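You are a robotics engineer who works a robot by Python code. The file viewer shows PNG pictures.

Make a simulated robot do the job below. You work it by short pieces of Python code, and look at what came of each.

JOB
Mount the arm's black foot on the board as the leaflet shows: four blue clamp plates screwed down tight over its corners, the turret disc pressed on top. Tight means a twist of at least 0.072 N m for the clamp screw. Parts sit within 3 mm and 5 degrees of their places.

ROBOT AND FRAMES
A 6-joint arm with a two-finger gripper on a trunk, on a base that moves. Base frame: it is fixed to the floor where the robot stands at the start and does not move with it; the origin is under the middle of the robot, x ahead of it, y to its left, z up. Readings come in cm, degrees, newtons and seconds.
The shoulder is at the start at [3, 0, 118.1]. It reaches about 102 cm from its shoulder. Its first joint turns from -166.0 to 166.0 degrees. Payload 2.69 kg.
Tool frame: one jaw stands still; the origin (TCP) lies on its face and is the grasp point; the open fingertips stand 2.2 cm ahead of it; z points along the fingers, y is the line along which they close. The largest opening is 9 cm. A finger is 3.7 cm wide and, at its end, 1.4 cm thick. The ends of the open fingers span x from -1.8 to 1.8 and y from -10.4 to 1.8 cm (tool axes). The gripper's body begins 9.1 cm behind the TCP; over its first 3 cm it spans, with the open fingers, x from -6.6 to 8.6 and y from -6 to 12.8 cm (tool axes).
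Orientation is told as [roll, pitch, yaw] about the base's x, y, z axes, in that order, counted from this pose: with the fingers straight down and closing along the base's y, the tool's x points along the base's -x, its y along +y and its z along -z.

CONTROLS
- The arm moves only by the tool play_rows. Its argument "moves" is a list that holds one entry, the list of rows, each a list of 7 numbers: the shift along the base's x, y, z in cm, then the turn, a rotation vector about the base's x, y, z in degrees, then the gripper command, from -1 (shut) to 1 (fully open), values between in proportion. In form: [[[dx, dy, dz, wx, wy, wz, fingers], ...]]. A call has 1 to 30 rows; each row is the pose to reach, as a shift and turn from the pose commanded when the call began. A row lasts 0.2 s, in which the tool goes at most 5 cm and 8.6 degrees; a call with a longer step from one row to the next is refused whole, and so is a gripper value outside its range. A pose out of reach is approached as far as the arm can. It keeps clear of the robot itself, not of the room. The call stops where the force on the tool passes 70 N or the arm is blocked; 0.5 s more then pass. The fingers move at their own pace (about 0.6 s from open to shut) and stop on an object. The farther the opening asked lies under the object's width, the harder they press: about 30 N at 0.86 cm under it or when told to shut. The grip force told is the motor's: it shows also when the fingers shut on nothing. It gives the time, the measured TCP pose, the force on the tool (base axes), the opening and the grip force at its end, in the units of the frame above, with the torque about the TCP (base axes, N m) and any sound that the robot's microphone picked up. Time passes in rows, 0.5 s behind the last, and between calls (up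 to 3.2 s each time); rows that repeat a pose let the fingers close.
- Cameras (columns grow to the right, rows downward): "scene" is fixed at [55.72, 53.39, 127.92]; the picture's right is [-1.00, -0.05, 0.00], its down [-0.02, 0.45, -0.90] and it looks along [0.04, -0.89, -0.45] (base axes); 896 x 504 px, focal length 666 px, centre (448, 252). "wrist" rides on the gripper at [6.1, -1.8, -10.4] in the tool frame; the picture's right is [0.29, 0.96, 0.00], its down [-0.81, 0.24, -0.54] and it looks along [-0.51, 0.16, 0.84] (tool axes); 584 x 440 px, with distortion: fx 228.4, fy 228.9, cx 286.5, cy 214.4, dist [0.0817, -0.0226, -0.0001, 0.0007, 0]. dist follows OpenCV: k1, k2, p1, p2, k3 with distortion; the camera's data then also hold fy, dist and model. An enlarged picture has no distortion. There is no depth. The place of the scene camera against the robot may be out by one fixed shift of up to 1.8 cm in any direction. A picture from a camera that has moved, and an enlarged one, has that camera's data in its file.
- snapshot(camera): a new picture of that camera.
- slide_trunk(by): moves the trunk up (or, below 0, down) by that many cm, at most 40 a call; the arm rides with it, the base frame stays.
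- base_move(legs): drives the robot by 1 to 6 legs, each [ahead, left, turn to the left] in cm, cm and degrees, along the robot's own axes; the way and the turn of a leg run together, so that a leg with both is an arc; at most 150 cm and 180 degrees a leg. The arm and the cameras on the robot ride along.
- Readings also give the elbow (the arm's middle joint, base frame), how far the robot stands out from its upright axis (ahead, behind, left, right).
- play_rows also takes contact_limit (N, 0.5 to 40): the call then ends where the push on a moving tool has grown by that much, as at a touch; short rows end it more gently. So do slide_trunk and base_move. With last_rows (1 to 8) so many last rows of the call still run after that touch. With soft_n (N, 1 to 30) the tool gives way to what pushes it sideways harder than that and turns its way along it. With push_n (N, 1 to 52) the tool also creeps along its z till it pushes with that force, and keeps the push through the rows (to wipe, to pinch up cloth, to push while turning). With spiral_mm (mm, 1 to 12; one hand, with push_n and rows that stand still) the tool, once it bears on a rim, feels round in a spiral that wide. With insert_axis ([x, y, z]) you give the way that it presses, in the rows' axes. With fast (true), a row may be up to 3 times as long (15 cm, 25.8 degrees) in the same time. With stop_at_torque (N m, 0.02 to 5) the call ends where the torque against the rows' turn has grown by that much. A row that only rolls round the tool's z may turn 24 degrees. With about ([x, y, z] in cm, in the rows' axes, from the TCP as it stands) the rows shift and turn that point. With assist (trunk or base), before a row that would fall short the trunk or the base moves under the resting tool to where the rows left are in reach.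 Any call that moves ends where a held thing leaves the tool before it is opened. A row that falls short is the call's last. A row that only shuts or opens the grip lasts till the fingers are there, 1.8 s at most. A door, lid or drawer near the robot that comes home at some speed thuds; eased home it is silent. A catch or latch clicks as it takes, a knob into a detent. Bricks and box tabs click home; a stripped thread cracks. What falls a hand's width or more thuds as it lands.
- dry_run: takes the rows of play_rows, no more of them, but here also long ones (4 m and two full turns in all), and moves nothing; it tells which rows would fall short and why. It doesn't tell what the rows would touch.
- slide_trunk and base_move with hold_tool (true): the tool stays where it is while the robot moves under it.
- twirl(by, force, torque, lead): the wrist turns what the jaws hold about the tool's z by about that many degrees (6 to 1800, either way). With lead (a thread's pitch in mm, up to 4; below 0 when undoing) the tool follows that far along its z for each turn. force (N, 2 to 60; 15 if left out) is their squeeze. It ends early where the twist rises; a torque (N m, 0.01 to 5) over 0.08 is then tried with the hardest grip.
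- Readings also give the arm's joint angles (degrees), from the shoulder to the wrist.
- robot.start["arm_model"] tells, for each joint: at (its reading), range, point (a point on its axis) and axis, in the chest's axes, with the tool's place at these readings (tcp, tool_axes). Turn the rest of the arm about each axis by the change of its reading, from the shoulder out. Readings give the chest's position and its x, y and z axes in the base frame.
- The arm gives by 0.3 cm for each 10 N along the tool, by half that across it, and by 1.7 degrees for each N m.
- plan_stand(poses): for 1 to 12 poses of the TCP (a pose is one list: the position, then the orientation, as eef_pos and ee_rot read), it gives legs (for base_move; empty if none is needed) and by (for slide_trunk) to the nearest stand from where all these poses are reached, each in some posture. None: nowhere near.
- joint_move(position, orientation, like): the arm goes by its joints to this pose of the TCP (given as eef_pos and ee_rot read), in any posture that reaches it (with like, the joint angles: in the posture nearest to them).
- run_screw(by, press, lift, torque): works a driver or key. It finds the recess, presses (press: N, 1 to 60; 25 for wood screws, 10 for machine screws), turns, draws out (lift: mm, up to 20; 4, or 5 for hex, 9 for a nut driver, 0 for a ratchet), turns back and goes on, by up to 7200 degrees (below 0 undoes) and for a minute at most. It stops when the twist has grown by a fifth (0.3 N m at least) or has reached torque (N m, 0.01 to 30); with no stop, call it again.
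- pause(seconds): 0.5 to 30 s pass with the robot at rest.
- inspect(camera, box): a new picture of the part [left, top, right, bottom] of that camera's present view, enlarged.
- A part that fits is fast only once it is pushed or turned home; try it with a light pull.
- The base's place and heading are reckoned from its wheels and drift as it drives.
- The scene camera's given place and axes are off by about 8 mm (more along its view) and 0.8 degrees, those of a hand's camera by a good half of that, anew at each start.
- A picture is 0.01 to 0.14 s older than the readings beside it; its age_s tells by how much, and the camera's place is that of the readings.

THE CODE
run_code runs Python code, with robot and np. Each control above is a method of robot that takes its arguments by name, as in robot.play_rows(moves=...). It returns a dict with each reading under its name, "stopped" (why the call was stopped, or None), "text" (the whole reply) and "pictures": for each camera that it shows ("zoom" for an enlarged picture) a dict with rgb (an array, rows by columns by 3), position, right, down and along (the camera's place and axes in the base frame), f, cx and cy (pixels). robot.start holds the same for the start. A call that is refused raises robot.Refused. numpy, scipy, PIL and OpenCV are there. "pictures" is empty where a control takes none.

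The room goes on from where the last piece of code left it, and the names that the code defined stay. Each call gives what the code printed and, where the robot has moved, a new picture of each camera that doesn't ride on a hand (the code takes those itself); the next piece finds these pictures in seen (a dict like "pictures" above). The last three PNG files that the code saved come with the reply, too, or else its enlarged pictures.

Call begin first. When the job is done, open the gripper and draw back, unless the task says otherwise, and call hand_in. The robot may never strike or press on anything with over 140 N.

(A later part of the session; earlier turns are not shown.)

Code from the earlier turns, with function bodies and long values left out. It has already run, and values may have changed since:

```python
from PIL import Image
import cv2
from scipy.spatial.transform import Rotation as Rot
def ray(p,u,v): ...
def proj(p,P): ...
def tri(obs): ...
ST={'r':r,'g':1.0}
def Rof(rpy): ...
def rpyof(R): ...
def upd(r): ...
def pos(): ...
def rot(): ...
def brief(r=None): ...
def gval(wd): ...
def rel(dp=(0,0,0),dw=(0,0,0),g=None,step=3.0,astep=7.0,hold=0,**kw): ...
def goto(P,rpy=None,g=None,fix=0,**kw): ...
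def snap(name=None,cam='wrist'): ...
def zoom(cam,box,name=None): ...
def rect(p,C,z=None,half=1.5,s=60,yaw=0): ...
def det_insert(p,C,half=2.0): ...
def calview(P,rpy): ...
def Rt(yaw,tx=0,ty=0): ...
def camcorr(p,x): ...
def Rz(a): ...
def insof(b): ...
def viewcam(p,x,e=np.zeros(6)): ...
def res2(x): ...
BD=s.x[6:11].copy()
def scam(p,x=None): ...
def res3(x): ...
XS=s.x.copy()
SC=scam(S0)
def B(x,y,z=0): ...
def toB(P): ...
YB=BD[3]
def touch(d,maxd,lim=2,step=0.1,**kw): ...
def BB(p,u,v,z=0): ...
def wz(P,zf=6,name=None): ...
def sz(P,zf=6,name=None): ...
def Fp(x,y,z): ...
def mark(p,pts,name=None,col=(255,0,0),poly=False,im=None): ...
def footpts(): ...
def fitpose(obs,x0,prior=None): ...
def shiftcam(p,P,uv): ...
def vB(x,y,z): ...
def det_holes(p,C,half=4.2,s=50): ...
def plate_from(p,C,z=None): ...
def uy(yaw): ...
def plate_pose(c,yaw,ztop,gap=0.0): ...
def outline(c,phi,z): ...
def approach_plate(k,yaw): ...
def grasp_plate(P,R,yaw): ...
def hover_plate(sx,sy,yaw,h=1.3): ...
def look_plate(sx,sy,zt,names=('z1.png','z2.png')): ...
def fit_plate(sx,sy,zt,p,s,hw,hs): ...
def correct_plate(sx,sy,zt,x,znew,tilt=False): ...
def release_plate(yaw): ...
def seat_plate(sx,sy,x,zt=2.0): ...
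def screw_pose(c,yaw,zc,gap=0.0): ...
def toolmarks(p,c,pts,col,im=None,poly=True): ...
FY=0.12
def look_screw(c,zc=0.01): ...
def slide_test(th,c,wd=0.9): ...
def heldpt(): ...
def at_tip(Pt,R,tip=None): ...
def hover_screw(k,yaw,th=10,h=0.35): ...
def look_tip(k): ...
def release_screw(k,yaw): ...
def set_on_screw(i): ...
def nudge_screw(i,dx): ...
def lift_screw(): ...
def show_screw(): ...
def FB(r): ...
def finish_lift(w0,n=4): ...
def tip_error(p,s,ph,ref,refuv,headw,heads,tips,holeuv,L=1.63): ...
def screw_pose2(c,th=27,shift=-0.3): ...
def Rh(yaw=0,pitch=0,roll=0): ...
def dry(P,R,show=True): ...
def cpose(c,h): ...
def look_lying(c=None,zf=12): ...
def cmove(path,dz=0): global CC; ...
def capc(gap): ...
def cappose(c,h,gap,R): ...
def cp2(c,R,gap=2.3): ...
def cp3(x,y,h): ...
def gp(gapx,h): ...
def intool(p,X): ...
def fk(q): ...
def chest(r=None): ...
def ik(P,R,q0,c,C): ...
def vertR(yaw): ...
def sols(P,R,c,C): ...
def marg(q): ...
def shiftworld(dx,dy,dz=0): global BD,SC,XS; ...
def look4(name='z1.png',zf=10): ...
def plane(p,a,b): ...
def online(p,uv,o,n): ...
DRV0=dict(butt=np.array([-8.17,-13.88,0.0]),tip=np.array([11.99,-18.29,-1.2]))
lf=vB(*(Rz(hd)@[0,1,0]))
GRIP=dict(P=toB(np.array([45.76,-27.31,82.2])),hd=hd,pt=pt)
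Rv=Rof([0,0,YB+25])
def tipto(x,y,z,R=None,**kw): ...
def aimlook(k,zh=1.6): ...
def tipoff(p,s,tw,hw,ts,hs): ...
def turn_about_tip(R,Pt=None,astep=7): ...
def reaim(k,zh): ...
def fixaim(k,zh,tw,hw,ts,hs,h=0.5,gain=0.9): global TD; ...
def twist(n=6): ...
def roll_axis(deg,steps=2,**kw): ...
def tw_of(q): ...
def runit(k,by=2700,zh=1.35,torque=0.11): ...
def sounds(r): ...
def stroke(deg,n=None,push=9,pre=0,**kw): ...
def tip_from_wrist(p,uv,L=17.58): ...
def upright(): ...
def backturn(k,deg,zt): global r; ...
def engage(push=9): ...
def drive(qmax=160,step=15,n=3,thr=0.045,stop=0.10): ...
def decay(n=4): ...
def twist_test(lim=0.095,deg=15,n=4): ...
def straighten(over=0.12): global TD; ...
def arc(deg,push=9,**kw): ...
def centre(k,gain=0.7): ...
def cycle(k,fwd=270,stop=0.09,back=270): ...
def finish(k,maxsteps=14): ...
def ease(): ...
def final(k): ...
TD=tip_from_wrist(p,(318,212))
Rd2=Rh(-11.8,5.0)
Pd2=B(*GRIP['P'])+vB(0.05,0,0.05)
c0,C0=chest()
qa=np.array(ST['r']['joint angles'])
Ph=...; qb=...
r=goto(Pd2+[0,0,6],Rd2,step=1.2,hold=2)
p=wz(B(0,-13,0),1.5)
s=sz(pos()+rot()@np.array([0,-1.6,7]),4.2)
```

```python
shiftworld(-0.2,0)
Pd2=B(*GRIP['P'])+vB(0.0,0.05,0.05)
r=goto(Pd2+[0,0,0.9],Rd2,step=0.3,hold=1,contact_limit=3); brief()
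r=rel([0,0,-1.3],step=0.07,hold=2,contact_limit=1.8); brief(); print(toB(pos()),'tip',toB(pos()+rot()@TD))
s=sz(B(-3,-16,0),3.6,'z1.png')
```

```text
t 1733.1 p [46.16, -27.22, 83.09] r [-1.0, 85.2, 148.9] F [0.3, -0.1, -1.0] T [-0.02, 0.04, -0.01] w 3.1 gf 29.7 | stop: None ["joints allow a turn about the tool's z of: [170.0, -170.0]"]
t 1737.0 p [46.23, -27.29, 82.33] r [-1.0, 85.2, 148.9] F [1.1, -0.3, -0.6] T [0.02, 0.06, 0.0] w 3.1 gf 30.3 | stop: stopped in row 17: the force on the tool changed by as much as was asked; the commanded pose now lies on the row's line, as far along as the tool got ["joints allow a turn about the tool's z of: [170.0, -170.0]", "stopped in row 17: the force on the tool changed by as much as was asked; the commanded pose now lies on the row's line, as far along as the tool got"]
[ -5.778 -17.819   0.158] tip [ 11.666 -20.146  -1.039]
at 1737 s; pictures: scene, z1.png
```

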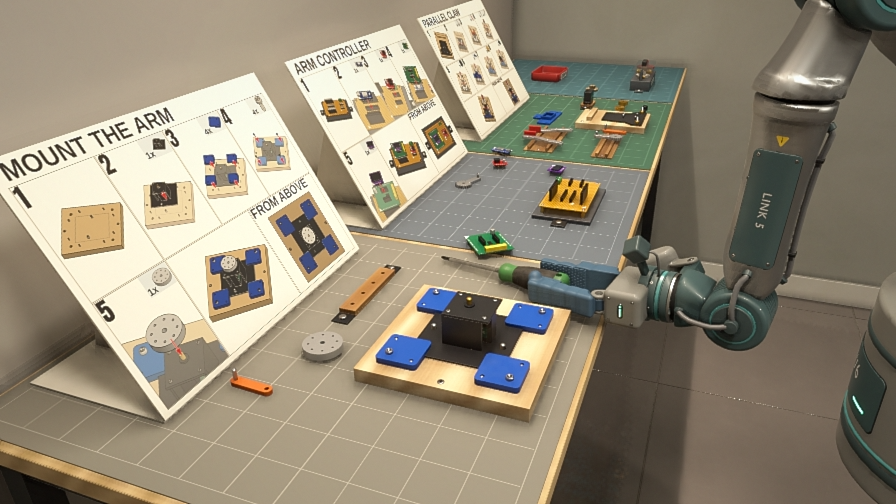

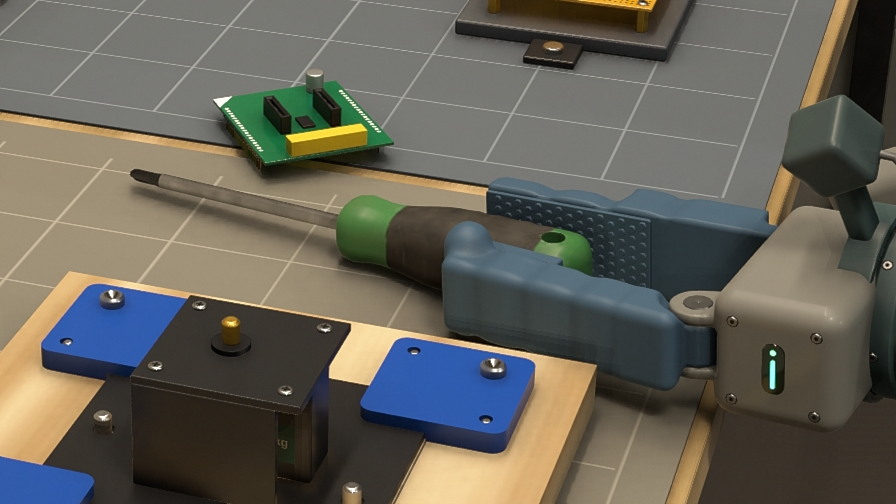

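```python
r=rel([0,0,0],g=gval(3.5),hold=3); r=rel([0,0,0],g=gval(4.1),hold=2); brief()
r=rel(-lf*0.35+[0,0,0.1],step=0.12); r=rel([0,0,4],step=0.4,contact_limit=4); brief(); r=rel([0,0,12],step=1.5); brief()
s=sz(B(1.5,-16.8,-0.2),5); mark(s,[B(*DRV0['butt']),B(*DRV0['tip'])],'z1.png')
s2=sz(B(16.3,6.2,-1),12,'z2.png')
s3=zoom('scene',[90,270,250,400],'z3.png')
```

```text
t 1739.1 p [45.93, -27.2, 82.26] r [0.7, 85.2, 150.5] F [0.1, -0.4, -0.7] T [-0.01, -0.04, 0.0] w 4.05 gf 0.0 | stop: None ['mean force: [-0.15, -0.09, 0.09]', "joints allow a turn about the tool's z of: [170.0, -170.0]"]
t 1742.6 p [45.91, -27.48, 86.46] r [0.5, 85.1, 150.6] F [-0.6, 0.0, -0.4] T [0.01, -0.01, 0.0] w 4.05 gf 0.1 | stop: None ["joints allow a turn about the tool's z of: [170.0, -160.0]"]
t 1744.8 p [45.79, -27.49, 98.36] r [0.5, 85.1, 150.6] F [0.9, 0.7, 0.7] T [0.01, -0.03, -0.01] w 4.05 gf 0.1 | stop: None ["joints allow a turn about the tool's z of: [190.0, -150.0]"]
at 1745 s; pictures: scene, z1.png, z2.png, z3.png
```

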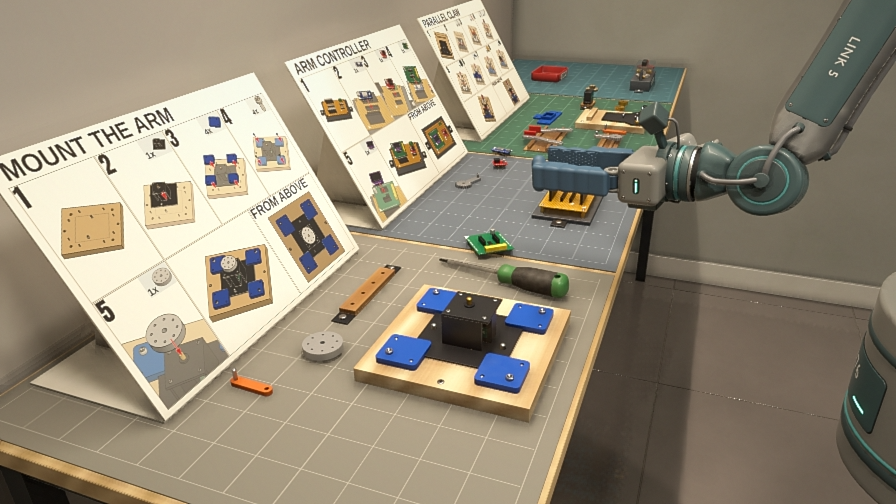

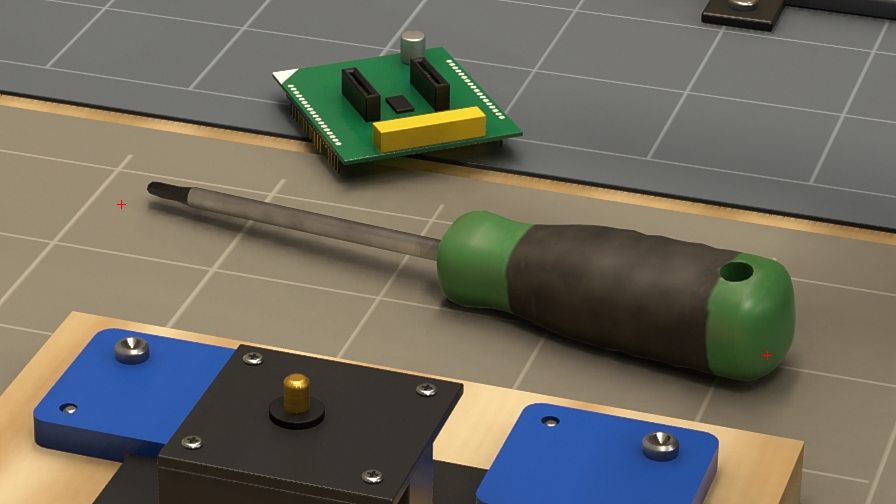

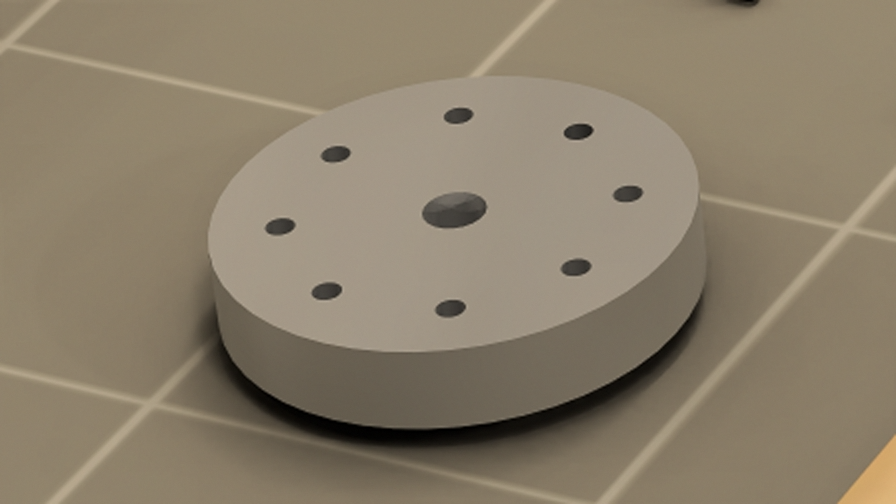

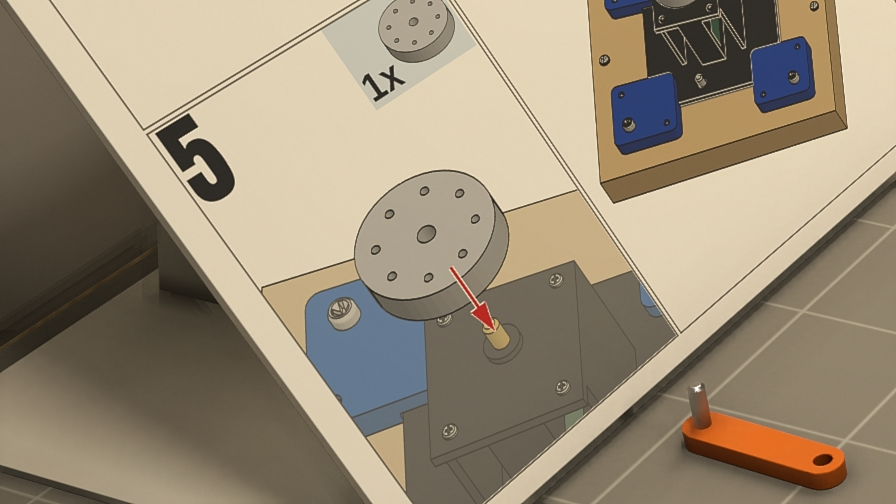

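```python
s3=zoom('scene',[255,185,355,290],'z1.png')
r=goto(B(2,0,20),Rh(0,5),step=2.0,g=gval(8.5),hold=1); brief()
p=snap('z2.png')
```

```text
t 1747.5 p [59.13, -12.64, 102.1] r [-0.5, 85.3, 161.6] F [0.3, -1.1, 0.2] T [-0.01, 0.01, 0.02] w 8.44 gf 0.0 | stop: None ["joints allow a turn about the tool's z of: [200.0, -140.0]"]
at 1748 s; pictures: scene, z1.png, z2.png
```

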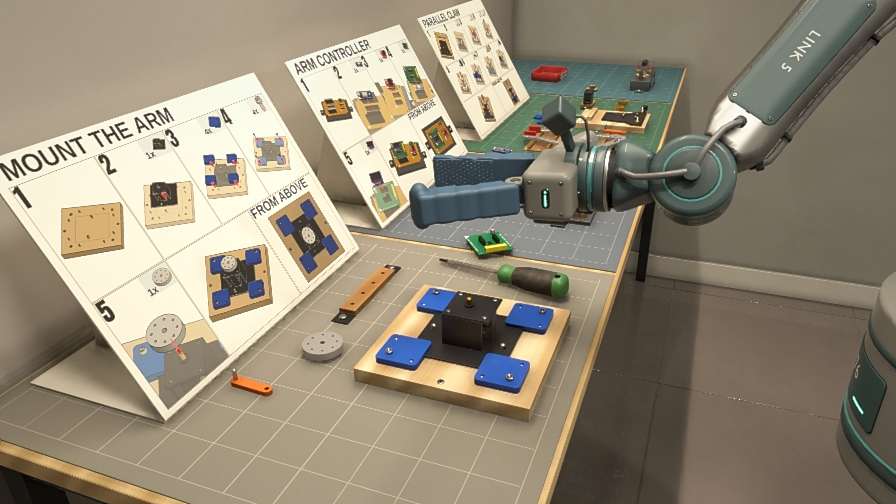

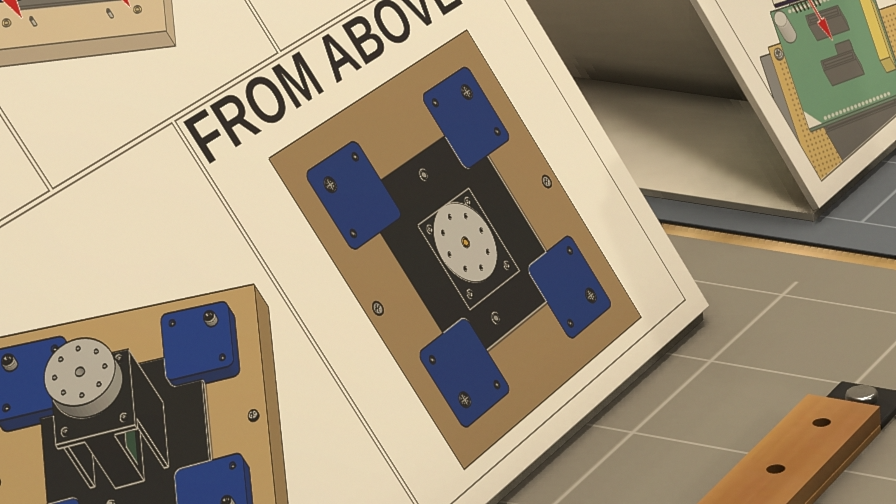

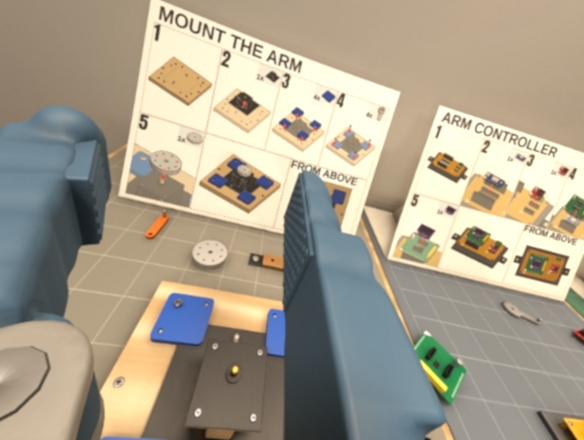

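```python
src=np.float32([(269,158),(467,30),(642,317),(464,470)]); dst=np.float32([(0,0),(800,0),(800,800),(0,800)])
Hm=cv2.getPerspectiveTransform(src,dst); im=cv2.warpPerspective(np.ascontiguousarray(s3['rgb']),Hm,(800,800),flags=cv2.INTER_CUBIC)
Image.fromarray(im).save('z1.png')
g=cv2.cvtColor(im,cv2.COLOR_RGB2GRAY).astype(np.float32)
ang=np.radians(np.arange(0,360,1.0)); 
for rr in (56,60,64,68):
    v=cv2.remap(g,(400+rr*np.cos(ang)).astype(np.float32)[None],(400-rr*np.sin(ang)).astype(np.float32)[None],cv2.INTER_LINEAR)[0]
    z=np.sum(-(v-v.mean())*np.exp(8j*ang)); print(rr,abs(z).round(),np.degrees(np.angle(z))/8)
pd=wz(B(16.3,6.2,-0.7),8,'z2.png')
```

```text
56 255.0 22.435612255259375
60 886.0 0.3104397857481024
64 6035.0 0.036311101967468354
68 8411.0 -0.03391944052758843
at 1748 s; pictures: z1.png, z2.png
```

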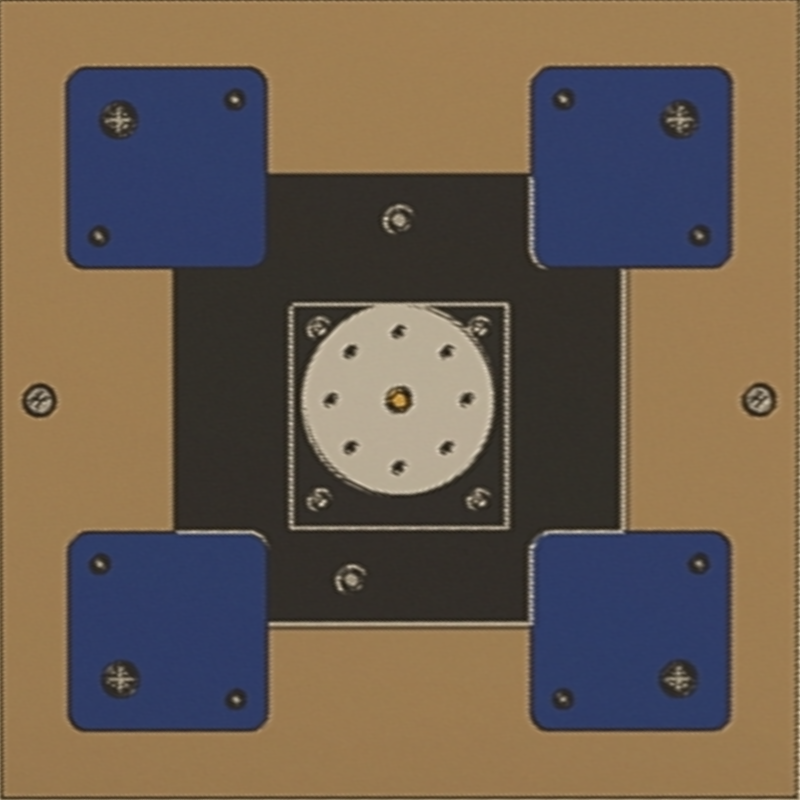

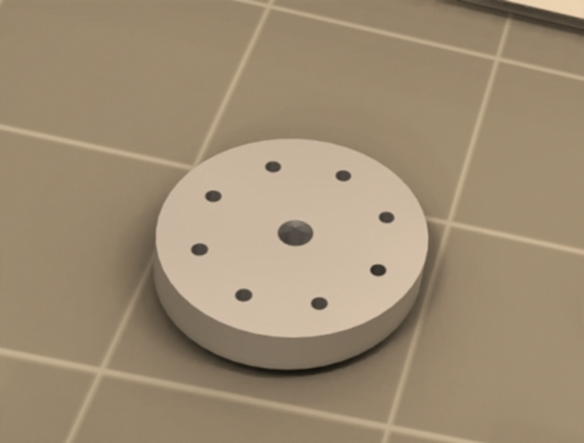

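```python
Sh=[(458,115.5),(578.5,131.5),(627.5,193.5),(576,267),(450.5,308.5),(326.5,291),(280,226.5),(335.5,154)]
Wh=[(273,166.5),(343.5,175.5),(386.5,217),(378,270),(319,303),(243.5,295),(199.5,249),(213,196)]
best=None
for sh in range(8):
    res=[tri([(s2,*Sh[i]),(pd,*Wh[(i+sh)%8])]) for i in range(8)]; e=np.mean([x[1][0] for x in res]); P=np.array([toB(x[0]) for x in res])
    sc=e+P[:,2].std()
    if best is None or sc<best[0]: best=(sc,sh,P,e)
sc,sh,P,e=best; c=P.mean(0); v=P-c; print(sh,e,c,np.hypot(v[:,0],v[:,1]).round(2),P[:,2].round(2))
print('angle',np.degrees(np.angle(np.sum(np.exp(8j*np.arctan2(v[:,1],v[:,0])))))/8)
for cam,L in ((s2,Sh),(pd,Wh)):
    for z in (-0.4,-0.6,-0.8):
        Q=np.array([BB(cam,*uv,z) for uv in L]); v=Q-Q.mean(0); print(z,Q.mean(0),np.hypot(v[:,0],v[:,1]).mean().round(3),np.degrees(np.angle(np.sum(np.exp(8j*np.arctan2(v[:,1],v[:,0])))))/8)
# thickness from the scene view: near rim top and bottom
top=BB(s2,410,351,c[2]); O,d=ray(s2,413,428); Pt=B(*top); 
tt=np.linalg.lstsq(d[:2,None],(Pt-O)[:2],rcond=None)[0][0]; print('rim top',top,'rim bottom',toB(O+d*tt))
```

```text
2 0.0095 [16.273  6.071 -0.588] [1.69 1.69 1.69 1.69 1.69 1.69 1.7  1.7 ] [-0.58 -0.58 -0.58 -0.59 -0.6  -0.59 -0.59 -0.59]
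angle -15.627396665001646
-0.4 [16.099  6.313 -0.4  ] 1.69 -15.526033813390807
-0.6 [16.27   6.064 -0.6  ] 1.698 -15.526033813390715
-0.8 [16.442  5.814 -0.8  ] 1.705 -15.526033813390772
-0.4 [16.122  6.044 -0.4  ] 1.678 -15.522702432036175
-0.6 [16.295  6.073 -0.6  ] 1.69 -15.522702432036244
-0.8 [16.468  6.102 -0.8  ] 1.703 -15.522702432036095
rim top [15.423  8.307 -0.588] rim bottom [15.474  8.343 -1.478]
at 1748 s; pictures: none, as the robot has not moved
```

```python
r=goto(B(-6,-17,27),Rh(-12,5),step=2.0,g=gval(5.8),hold=1); brief()
Pq=B(-10,-14,26); Rq=Rof([0,0,YB+25])
qb,e,ok=ik(Pq,Rq,[-20,20,0,90,0,70,0],*chest()); print(qb,ok)
qa=np.array(ST['r']['joint angles']); c0,C0=chest()
print('lowest',min(toB(c0+C0@fk(qa+(qb-qa)*t)[0])[2] for t in np.linspace(0,1,21)))
try:
    r=upd(robot.joint_move(position=[float(x) for x in Pq],orientation=[float(x) for x in rpyof(Rq)],like=[float(x) for x in qb])); brief(); print(r['joint angles'])
    r=upd(robot.base_move(legs=[[16,19,0]])); brief(); print(r['robot x, y, heading'],toB(pos()),toB(chest()[0]))
    p=snap('z1.png')
except robot.Refused as e: print('refused',e)
```

```text
t 1750.3 p [46.3, -26.57, 109.3] r [1.4, 84.7, 151.9] F [0.1, 0.3, -0.1] T [-0.02, 0.01, -0.01] w 5.85 gf 0.1 | stop: None ["joints allow a turn about the tool's z of: [200.0, -130.0]"]
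[-18.613  19.574   0.     78.058   0.168  82.272  -6.303] True
lowest 23.74049314549592
t 1753.6 p [43.56, -22.3, 108.1] r [0.1, 0.1, 7.1] F [0.2, -0.4, 0.5] T [0.03, 0.02, -0.02] w 5.85 gf 0.0 | stop: None 
[-19.0, 19.6, 0.0, 77.9, 0.1, 82.4, -5.9]
t 1755.7 p [64.92, -9.07, 108.16] r [-0.1, 0.1, 7.4] F [0.6, 0.1, 0.4] T [0.02, 0.02, 0.0] w 5.85 gf 0.1 | stop: None 
[7.22, -9.52, -17.4] [ 6.428  5.252 25.988] [-48.414 -12.878  13.898]
at 1756 s; pictures: scene, z1.png
```

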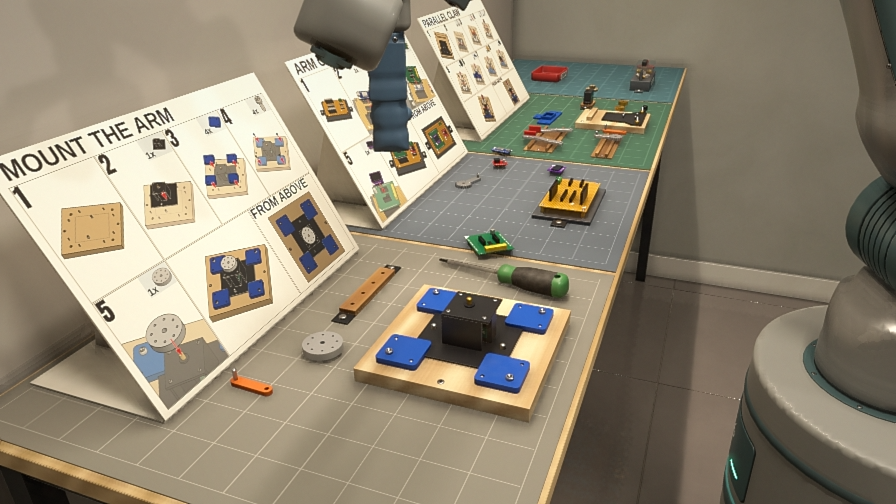

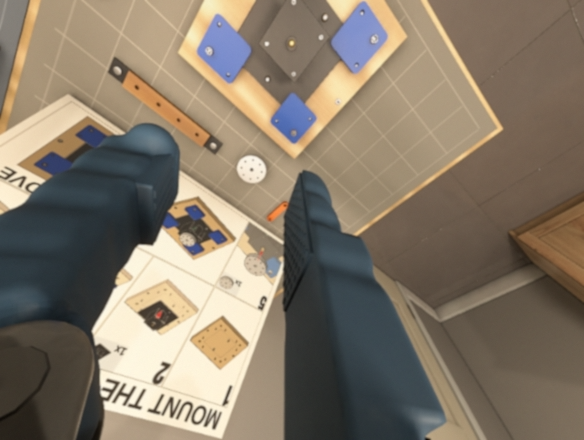

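```python
Rp=Rt(YB+90,-7.5); Rg=Rt(YB+74.5,-7.5)
r=goto(B(-2.4,0,13),Rp,step=2.0,hold=2); brief(); print(r['joint angles'])
for k in [(1,1),(1,-1),(-1,-1),(-1,1)]:
    C=B(5.8*k[0],5.8*k[1],0.8); p=wz(C,4); hs,im=det_holes(p,C)
    print(k,[(np.round(BB(p,*uv,0.8)[:2],3).tolist(),round(d,2)) for uv,d in hs])
pS=wz(B(0,0,4.6),4); mark(pS,[B(0,0,5.3),B(0,0,4.5)],'z1.png')
sS=sz(B(0,0,4.6),12); mark(sS,[B(0,0,5.3),B(0,0,4.5)],'z2.png')
```

```text
t 1758.3 p [54.91, -11.16, 95.02] r [7.6, -0.1, 72.1] F [-0.1, -0.3, -0.1] T [-0.02, -0.03, 0.0] w 5.85 gf 0.0 | stop: None ['mean force: [0.04, 0.22, 0.05]', "joints allow a turn about the tool's z of: [240.0, -90.0]"]
[-15.4, 14.1, 0.0, 106.6, 2.4, 66.4, -75.3]
(1, 1) [([4.305, 7.838], 0.48)]
(1, -1) [([7.81, -3.689], 0.5)]
(-1, -1) [([-7.182, -3.831], 0.49), ([-3.75, -7.204], 0.52)]
(-1, 1) [([-3.909, 7.744], 0.49)]
at 1758 s; pictures: scene, z1.png, z2.png
```

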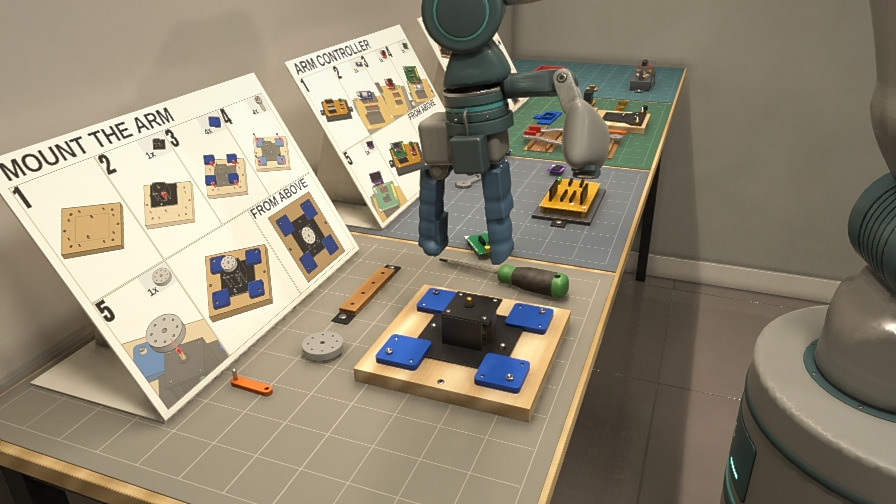

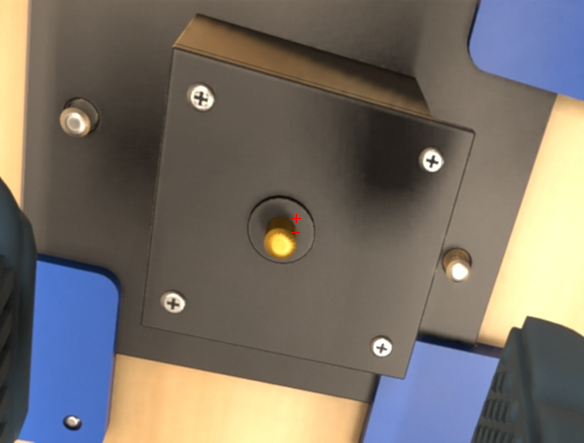

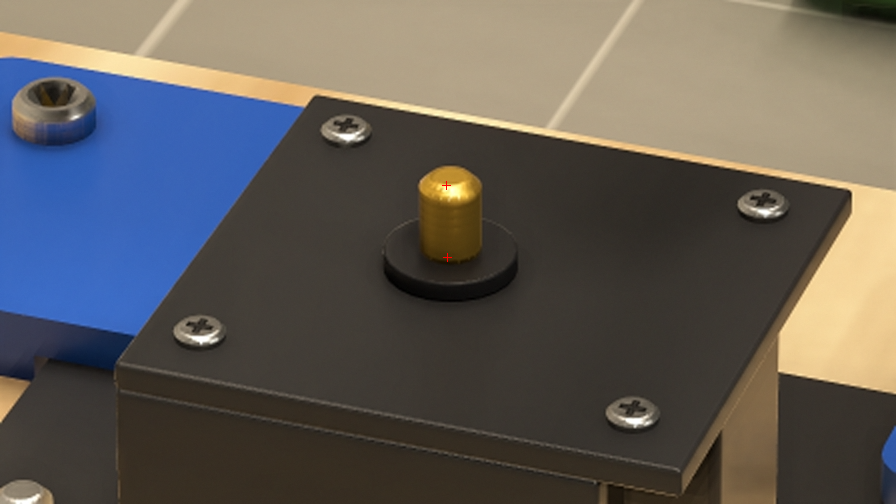

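```python
def moveworld(dx,dy,dth):
    global BD,XS,SC,YB
    raw=robot.snapshot(camera='scene')['pictures']['scene']; cur=scam(raw); o=BD[:3].copy()
    BD=np.array(BD,float); BD[:3]=B(dx,dy,0); BD[3]+=dth; YB=BD[3]
    newp=BD[:3]+Rz(dth)@(cur['position']-o)
    XS=XS.copy(); XS[:3]=Rot.from_matrix(Rz(dth)@Rot.from_rotvec(XS[:3],degrees=True).as_matrix()).as_rotvec(degrees=True); XS[3:6]=newp-np.asarray(raw['position'])
    SC=scam(raw)
moveworld(0.275,0.31,0.55)
sS=sz(B(0,0,4.6),12)
im=mark(sS,[B(0,0,5.3),B(0,0,4.5)],'z2.png')
for nm,w,sv in [('shaft top',(280,243),(450,175)),('collar',(281,230),(450.5,250)),('s1',(201,97),(346,126)),('s2',(431,160),(763,201)),('s3',(381,347),(632,409)),('s4',(173,302),(199,327))]:
    X,e=tri([(pS,*w),(sS,*sv)]); print(nm,toB(X),e)
Rp=Rt(YB+90,-7.5); Rg=Rt(YB+74.5,-7.5)
DC=np.array([16.27,6.07,-0.59])
r=goto(B(DC[0],DC[1],8)+Rg@np.array([0,2.75,0]),Rg,step=2.0,hold=2); brief()
pd=wz(B(*DC),4); mark(pd,[B(*DC)],'z1.png')
```

```text
shaft top [-0.027 -0.058  5.383] [0.009, 0.009]
collar [-0.033 -0.03   4.571] [0.002, 0.002]
s1 [ 1.76  -2.035  4.49 ] [0.012, 0.012]
s2 [-2.527 -2.014  4.5  ] [0.001, 0.001]
s3 [-2.519  1.98   4.503] [0.005, 0.005]
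s4 [1.775 1.956 4.487] [0.003, 0.003]
t 1761.2 p [72.42, -9.52, 90.67] r [7.5, 0.0, 57.3] F [0.4, 0.0, -0.5] T [-0.02, 0.01, 0.01] w 5.85 gf 0.0 | stop: None ['mean force: [0.61, 0.07, 0.11]', "joints allow a turn about the tool's z of: [230.0, -110.0]"]
at 1761 s; pictures: scene, z2.png, z1.png
```

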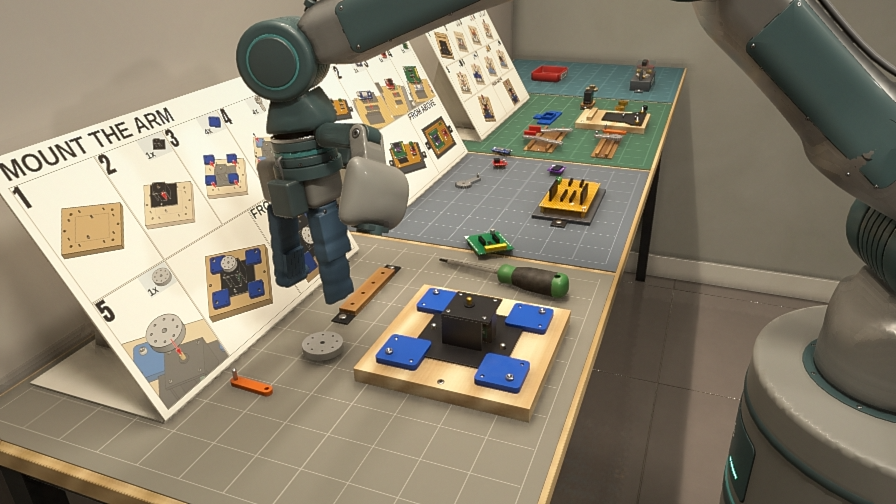

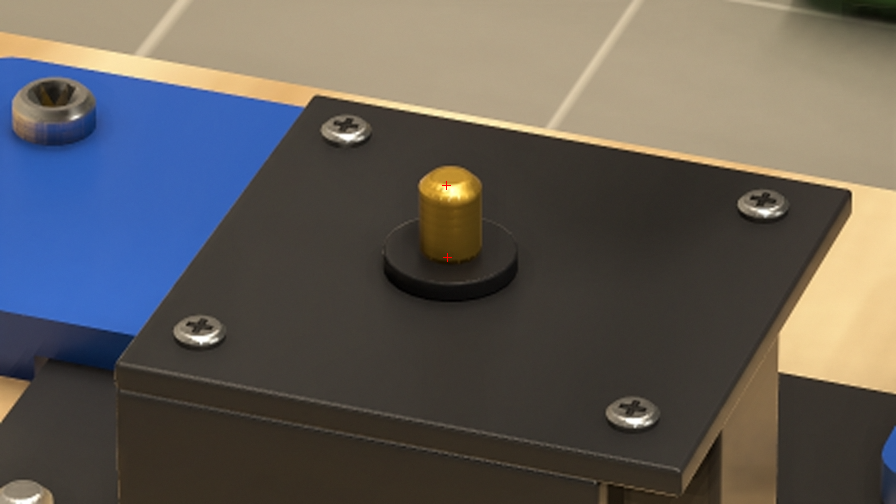

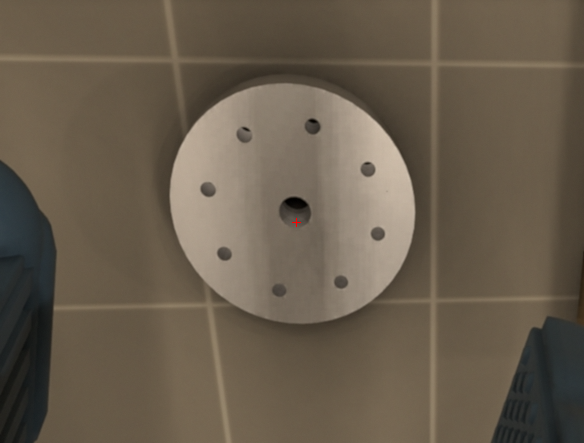

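```python
def disc_holes(p,C,show=None):
    im,back=rect(p,C,half=2.9,s=70,yaw=YB); g=cv2.cvtColor(im,cv2.COLOR_RGB2GRAY).astype(np.float32)
    bg=cv2.medianBlur(g.astype(np.uint8),61).astype(np.float32)
    m=((g<0.8*bg)&(bg>25)).astype(np.uint8); m=cv2.morphologyEx(m,cv2.MORPH_CLOSE,np.ones((5,5),np.uint8))
    cs,_=cv2.findContours(m,cv2.RETR_EXTERNAL,cv2.CHAIN_APPROX_NONE); out=[]; im=im.copy()
    for c in cs:
        c=cv2.convexHull(c); A=cv2.contourArea(c)/4900
        if 0.04<A<0.11 and len(c)>=5:
            (u,v),rad=cv2.minEnclosingCircle(c)
            if A*4900>0.7*np.pi*rad*rad and 1.1<np.hypot(u-202.5,v-202.5)/70<2.3:
                M=cv2.moments(c); u,v=M['m10']/M['m00'],M['m01']/M['m00']; out.append(proj(p,back(u,v))[0]); cv2.circle(im,(int(u),int(v)),14,(255,0,0),1)
    if show is not None: show.append(im)
    return out
def disc_fit(cams,x0,prior=None):
    obs=[];ims=[]
    for p,sg in cams:
        hs=disc_holes(p,B(*x0[:3]),ims); Q=np.array([BB(p,*uv,x0[2])[:2] for uv in hs])-x0[:2]
        for uv,q in zip(hs,Q):
            j=np.round((np.degrees(np.arctan2(q[1],q[0]))-x0[5])/45); a=np.radians(j*45); obs.append((p,(1.7*np.cos(a),1.7*np.sin(a),0),uv,sg))
        print('holes',len(hs))
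    x,res,sd=fitpose(obs,np.array(x0,float),prior); print('disc',x.round(2),'sd',sd.round(2),'rms',np.sqrt(np.mean(res**2)).round(2))
    return x,np.hstack(ims)
sd_=sz(B(*DC),12)
x,im=disc_fit([(pd,1.0),(sd_,1.5)],np.r_[DC,0,0,-15.5],prior=np.array([1,1,1,0.1,0.1,10])); Image.fromarray(im).save('z1.png')
x1,_=disc_fit([(pd,1.0)],np.r_[DC,0,0,-15.5],prior=np.array([1,1,0.03,0.1,0.1,10]))
```

```text
holes 8
holes 8
disc [ 16.33   5.93  -0.71  -0.01   0.02 -15.77] sd [0.   0.01 0.01 0.09 0.09 0.16] rms 1.69
holes 8
disc [ 16.27   5.87  -0.6   -0.01  -0.   -15.97] sd [0.01 0.01 0.03 0.1  0.1  0.24] rms 0.26
at 1761 s; pictures: z1.png
```

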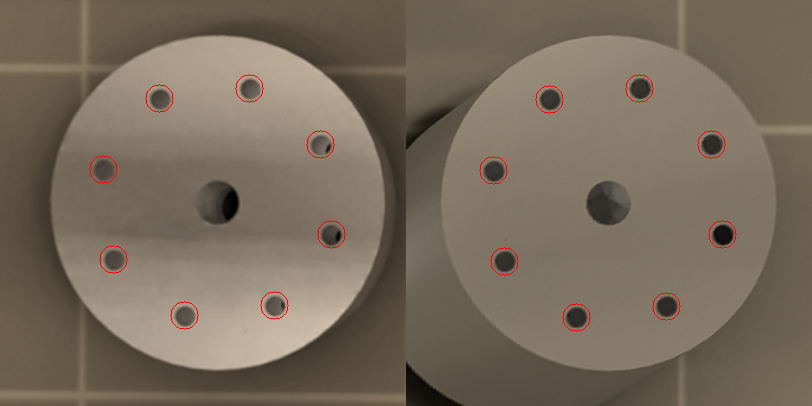

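```python
DC=np.array([16.29,5.89,-0.6]); YG=74.2
Rg=Rt(YB+YG,-5); Rp=Rt(YB+90,-5)
uyg=vB(*(Rz(YG)@[0,1,0]))      # tool +y, level
# pad face at the height of the disc's top edge
def tcp_for(C,zt,gap):
    P=np.array([0,0,zt-C[2]]); dz=(zt-C[2]); zl=(dz+FY*np.sin(np.radians(5)))/np.cos(np.radians(5))
    off=(Rg@np.array([0,FY,zl]))@uyg
    return B(C[0],C[1],zt)+uyg*(2.4+gap-off)
Pg=tcp_for(DC,0.72,0.35); print(toB(Pg))
r=goto(Pg+[0,0,2.2],Rg,step=0.8,hold=2,g=gval(5.7)); brief()
pd=wz(B(*DC),2.6); x1,_=disc_fit([(pd,1.0)],np.r_[DC,0,0,-15.5],prior=np.array([1,1,0.03,0.1,0.1,10])); mark(pd,[B(*DC)],'z1.png')
print('disc in tool',intool(pd,B(*x1[:3])),'planned',Rg.T@(B(*DC)-Pg-[0,0,2.2]))
s=sz(B(*DC)+[0,0,1],7,'z2.png')
```

```text
[13.871  6.575  0.72 ]
t 1763.1 p [72.89, -9.77, 85.12] r [5.1, 0.0, 56.9] F [0.3, 0.2, -0.4] T [0.01, -0.01, -0.01] w 5.73 gf 0.0 | stop: None ['mean force: [0.32, 0.07, 0.02]', "joints allow a turn about the tool's z of: [230.0, -110.0]"]
holes 8
disc [ 16.3    5.96  -0.61  -0.01  -0.   -15.9 ] sd [0.01 0.01 0.03 0.1  0.1  0.29] rms 0.2
disc in tool [ 0.014 -2.662  3.313] planned [-0.    -2.811  3.287]
at 1763 s; pictures: scene, z1.png, z2.png
```

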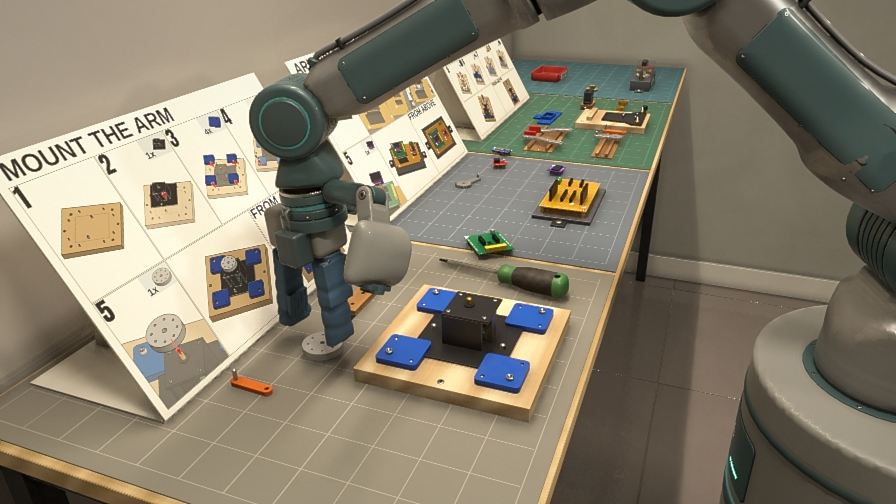

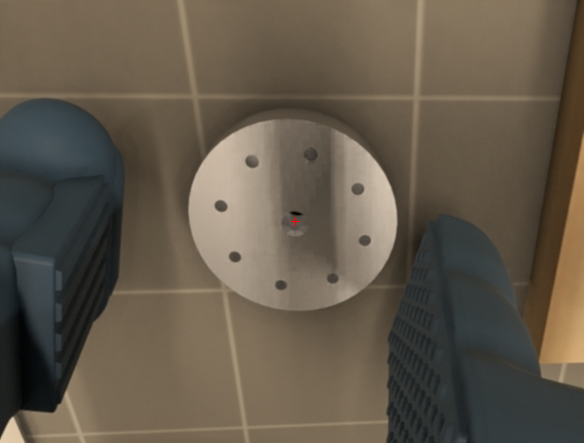

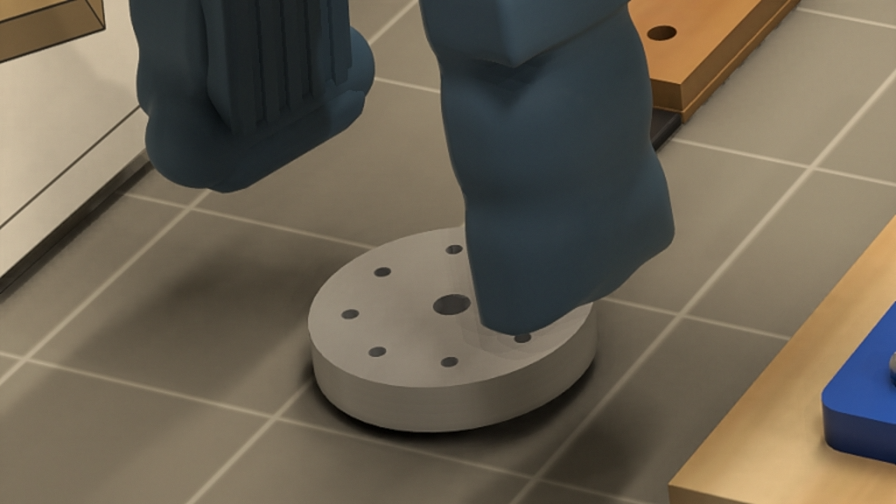

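```python
r=rel(uyg*0.12+[0,0,-1.0],step=0.2,contact_limit=2.5); brief()
r=rel([0,0,-1.6],step=0.08,hold=1,contact_limit=2.0); brief(); print(toB(pos()))
pd=wz(B(*DC),2.4,'z1.png'); x1,_=disc_fit([(pd,1.0)],np.r_[DC,0,0,-15.5],prior=np.array([1,1,0.03,0.1,0.1,10]))
print('disc in tool',intool(pd,B(*x1[:3])))
s=sz(B(*DC)+[0,0,0.5],7,'z2.png')
```

```text
t 1764.9 p [72.82, -9.64, 84.05] r [5.1, 0.0, 56.9] F [0.4, 0.4, -0.9] T [0.03, -0.01, -0.02] w 5.73 gf 0.1 | stop: None ["joints allow a turn about the tool's z of: [230.0, -110.0]"]
t 1769.2 p [72.84, -9.66, 82.47] r [5.1, 0.0, 56.9] F [0.0, -0.3, 0.0] T [-0.02, -0.02, -0.02] w 5.73 gf 0.3 | stop: None ["joints allow a turn about the tool's z of: [230.0, -110.0]"]
[13.938  6.674  0.298]
holes 7
disc [ 16.26   5.97  -0.61  -0.01  -0.   -15.98] sd [0.01 0.02 0.03 0.1  0.1  0.29] rms 0.25
disc in tool [ 0.015 -2.49   0.626]
at 1769 s; pictures: scene, z1.png, z2.png
```

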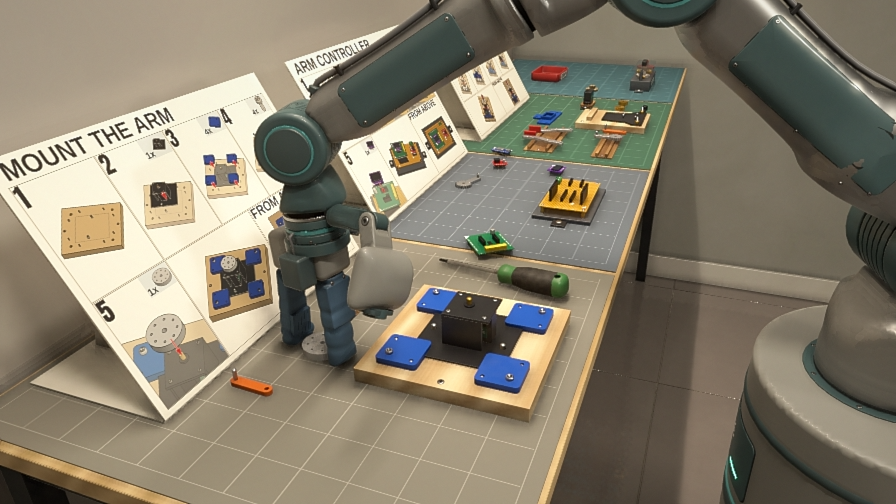

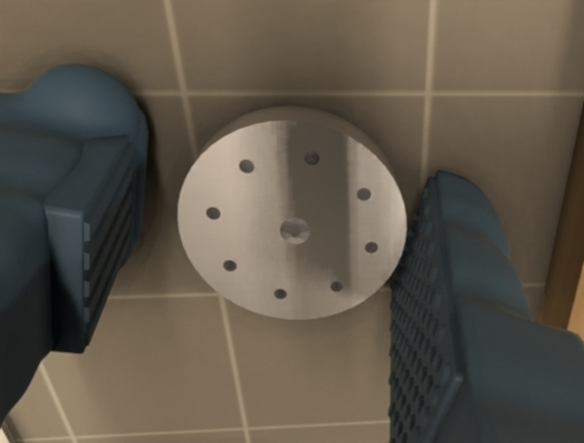

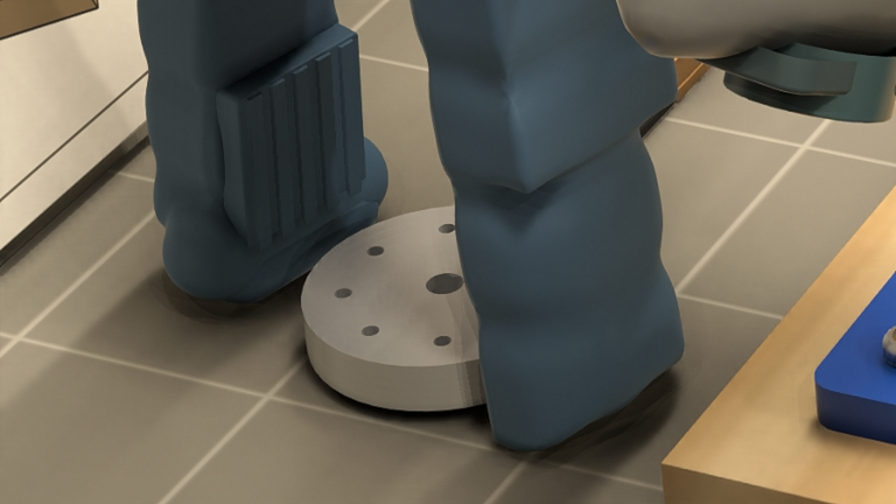

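```python
r=rel(-uyg*0.17+[0,0,0.22],step=0.08,hold=1,contact_limit=2.5); brief(); print(toB(pos()))
r=rel([0,0,0],g=gval(5.15),hold=2); r=rel([0,0,0],g=gval(4.5),hold=3); brief()
r=rel([0,0,0],g=gval(3.85),hold=3); brief()
r=rel([0,0,1.0],step=0.2,hold=1); r=rel([0,0,3],step=0.6,hold=2); brief()
pd=wz(B(*DC)+[0,0,4],3.2,'z1.png'); s=sz(B(*DC)+[0,0,4],7,'z2.png')
x1,_=disc_fit([(pd,1.0)],np.r_[DC+[0,0,4],0,0,-15.5],prior=np.array([1,1,1,5,5,10]))
print('disc in tool',intool(pd,B(*x1[:3])))
```

```text
t 1770.6 p [72.93, -9.82, 82.71] r [5.1, 0.0, 56.9] F [-0.2, 0.7, -0.3] T [-0.02, -0.01, -0.01] w 5.73 gf 0.2 | stop: None ["joints allow a turn about the tool's z of: [230.0, -110.0]"]
[14.071  6.548  0.538]
t 1772.8 p [72.9, -9.79, 82.71] r [5.2, 0.2, 56.8] F [-0.1, -0.1, 0.5] T [-0.05, -0.03, 0.01] w 4.61 gf 3.0 | stop: None ['mean force: [-0.15, -0.07, 0.5]', "joints allow a turn about the tool's z of: [230.0, -110.0]"]
t 1774.2 p [72.95, -9.78, 82.7] r [5.3, 0.1, 56.9] F [0.8, 0.3, -0.1] T [-0.01, 0.01, -0.03] w 4.52 gf 23.9 | stop: None ['mean force: [-0.04, 0.09, 0.22]', "joints allow a turn about the tool's z of: [230.0, -110.0]"]
t 1777.1 p [72.98, -9.75, 86.63] r [5.3, 0.1, 56.9] F [-0.2, -0.3, -1.3] T [0.01, 0.0, 0.01] w 4.52 gf 24.8 | stop: None ['mean force: [0.14, -0.37, -0.4]', "joints allow a turn about the tool's z of: [230.0, -110.0]"]
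holes 7
disc [ 16.15   6.01   3.35  -0.34   1.36 -15.83] sd [0.01 0.03 0.05 0.78 0.82 0.29] rms 0.36
disc in tool [-0.006 -2.296  0.94 ]
at 1777 s; pictures: scene, z1.png, z2.png
```

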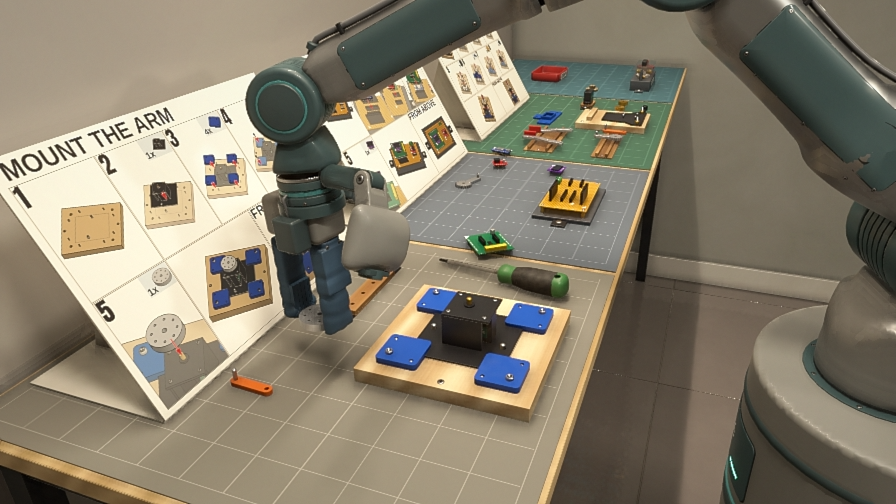

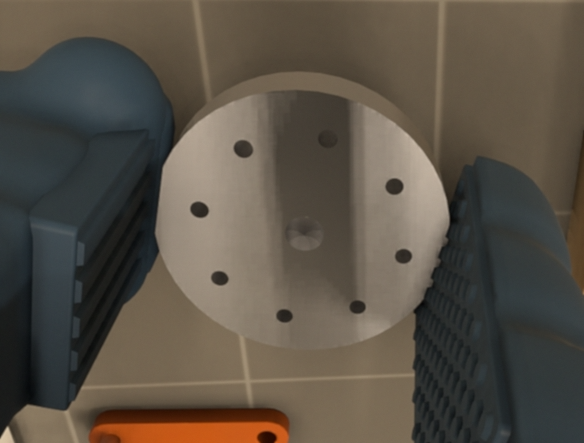

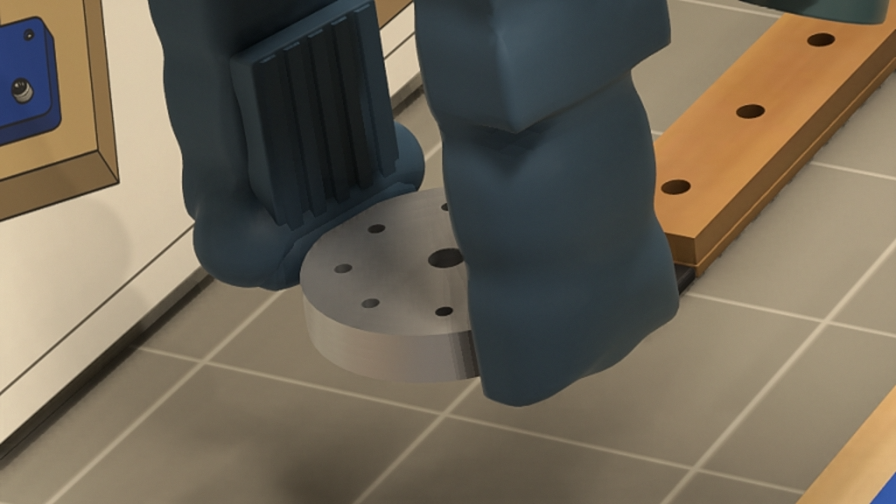

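```python
DT=np.array([-0.006,-2.296,0.92]); SH=np.array([-0.03,-0.04])
r=rel([0,0,7],step=1.2)
r=goto(B(*SH,10.5)-Rp@DT,Rp,step=1.8,hold=1)
r=goto(B(*SH,7.3)-Rp@DT,Rp,step=0.5,hold=2,contact_limit=3); brief()
def lookdisc(z):
    C=B(*SH,z); pd=wz(C,3.2); s=sz(C-[0,0,1.0],9)
    x,im=disc_fit([(pd,1.0),(s,1.5)],np.r_[SH,z,0,0,0],prior=np.array([1,1,1,5,5,10]))
    xs,_=disc_fit([(s,1.0)],np.r_[x[:3],0,0,0],prior=np.array([1,1,0.01,5,5,10]))
    mark(pd,[C],'z1.png'); mark(s,[B(*SH,5.38),B(*SH,4.57),C],'z2.png'); print('disc in tool',intool(pd,B(*x[:3])))
    return x,pd,s
x,pd,s=lookdisc(7.3)
```

```text
t 1783.5 p [55.39, -11.31, 90.71] r [4.9, 0.1, 72.5] F [-0.4, -0.5, 0.3] T [0.01, -0.03, -0.01] w 4.52 gf 24.4 | stop: None ['mean force: [-0.16, 0.27, -0.35]', "joints allow a turn about the tool's z of: [240.0, -90.0]"]
holes 8
holes 6
disc [-0.05 -0.03  7.44  0.18  1.08 -0.16] sd [0.   0.01 0.01 0.33 0.4  0.18] rms 1.56
holes 6
disc [ 0.01 -0.02  7.44  0.14  0.88  0.15] sd [0.01 0.02 0.01 0.28 0.37 0.22] rms 0.11
disc in tool [-0.036 -2.282  0.929]
at 1784 s; pictures: scene, z1.png, z2.png
```

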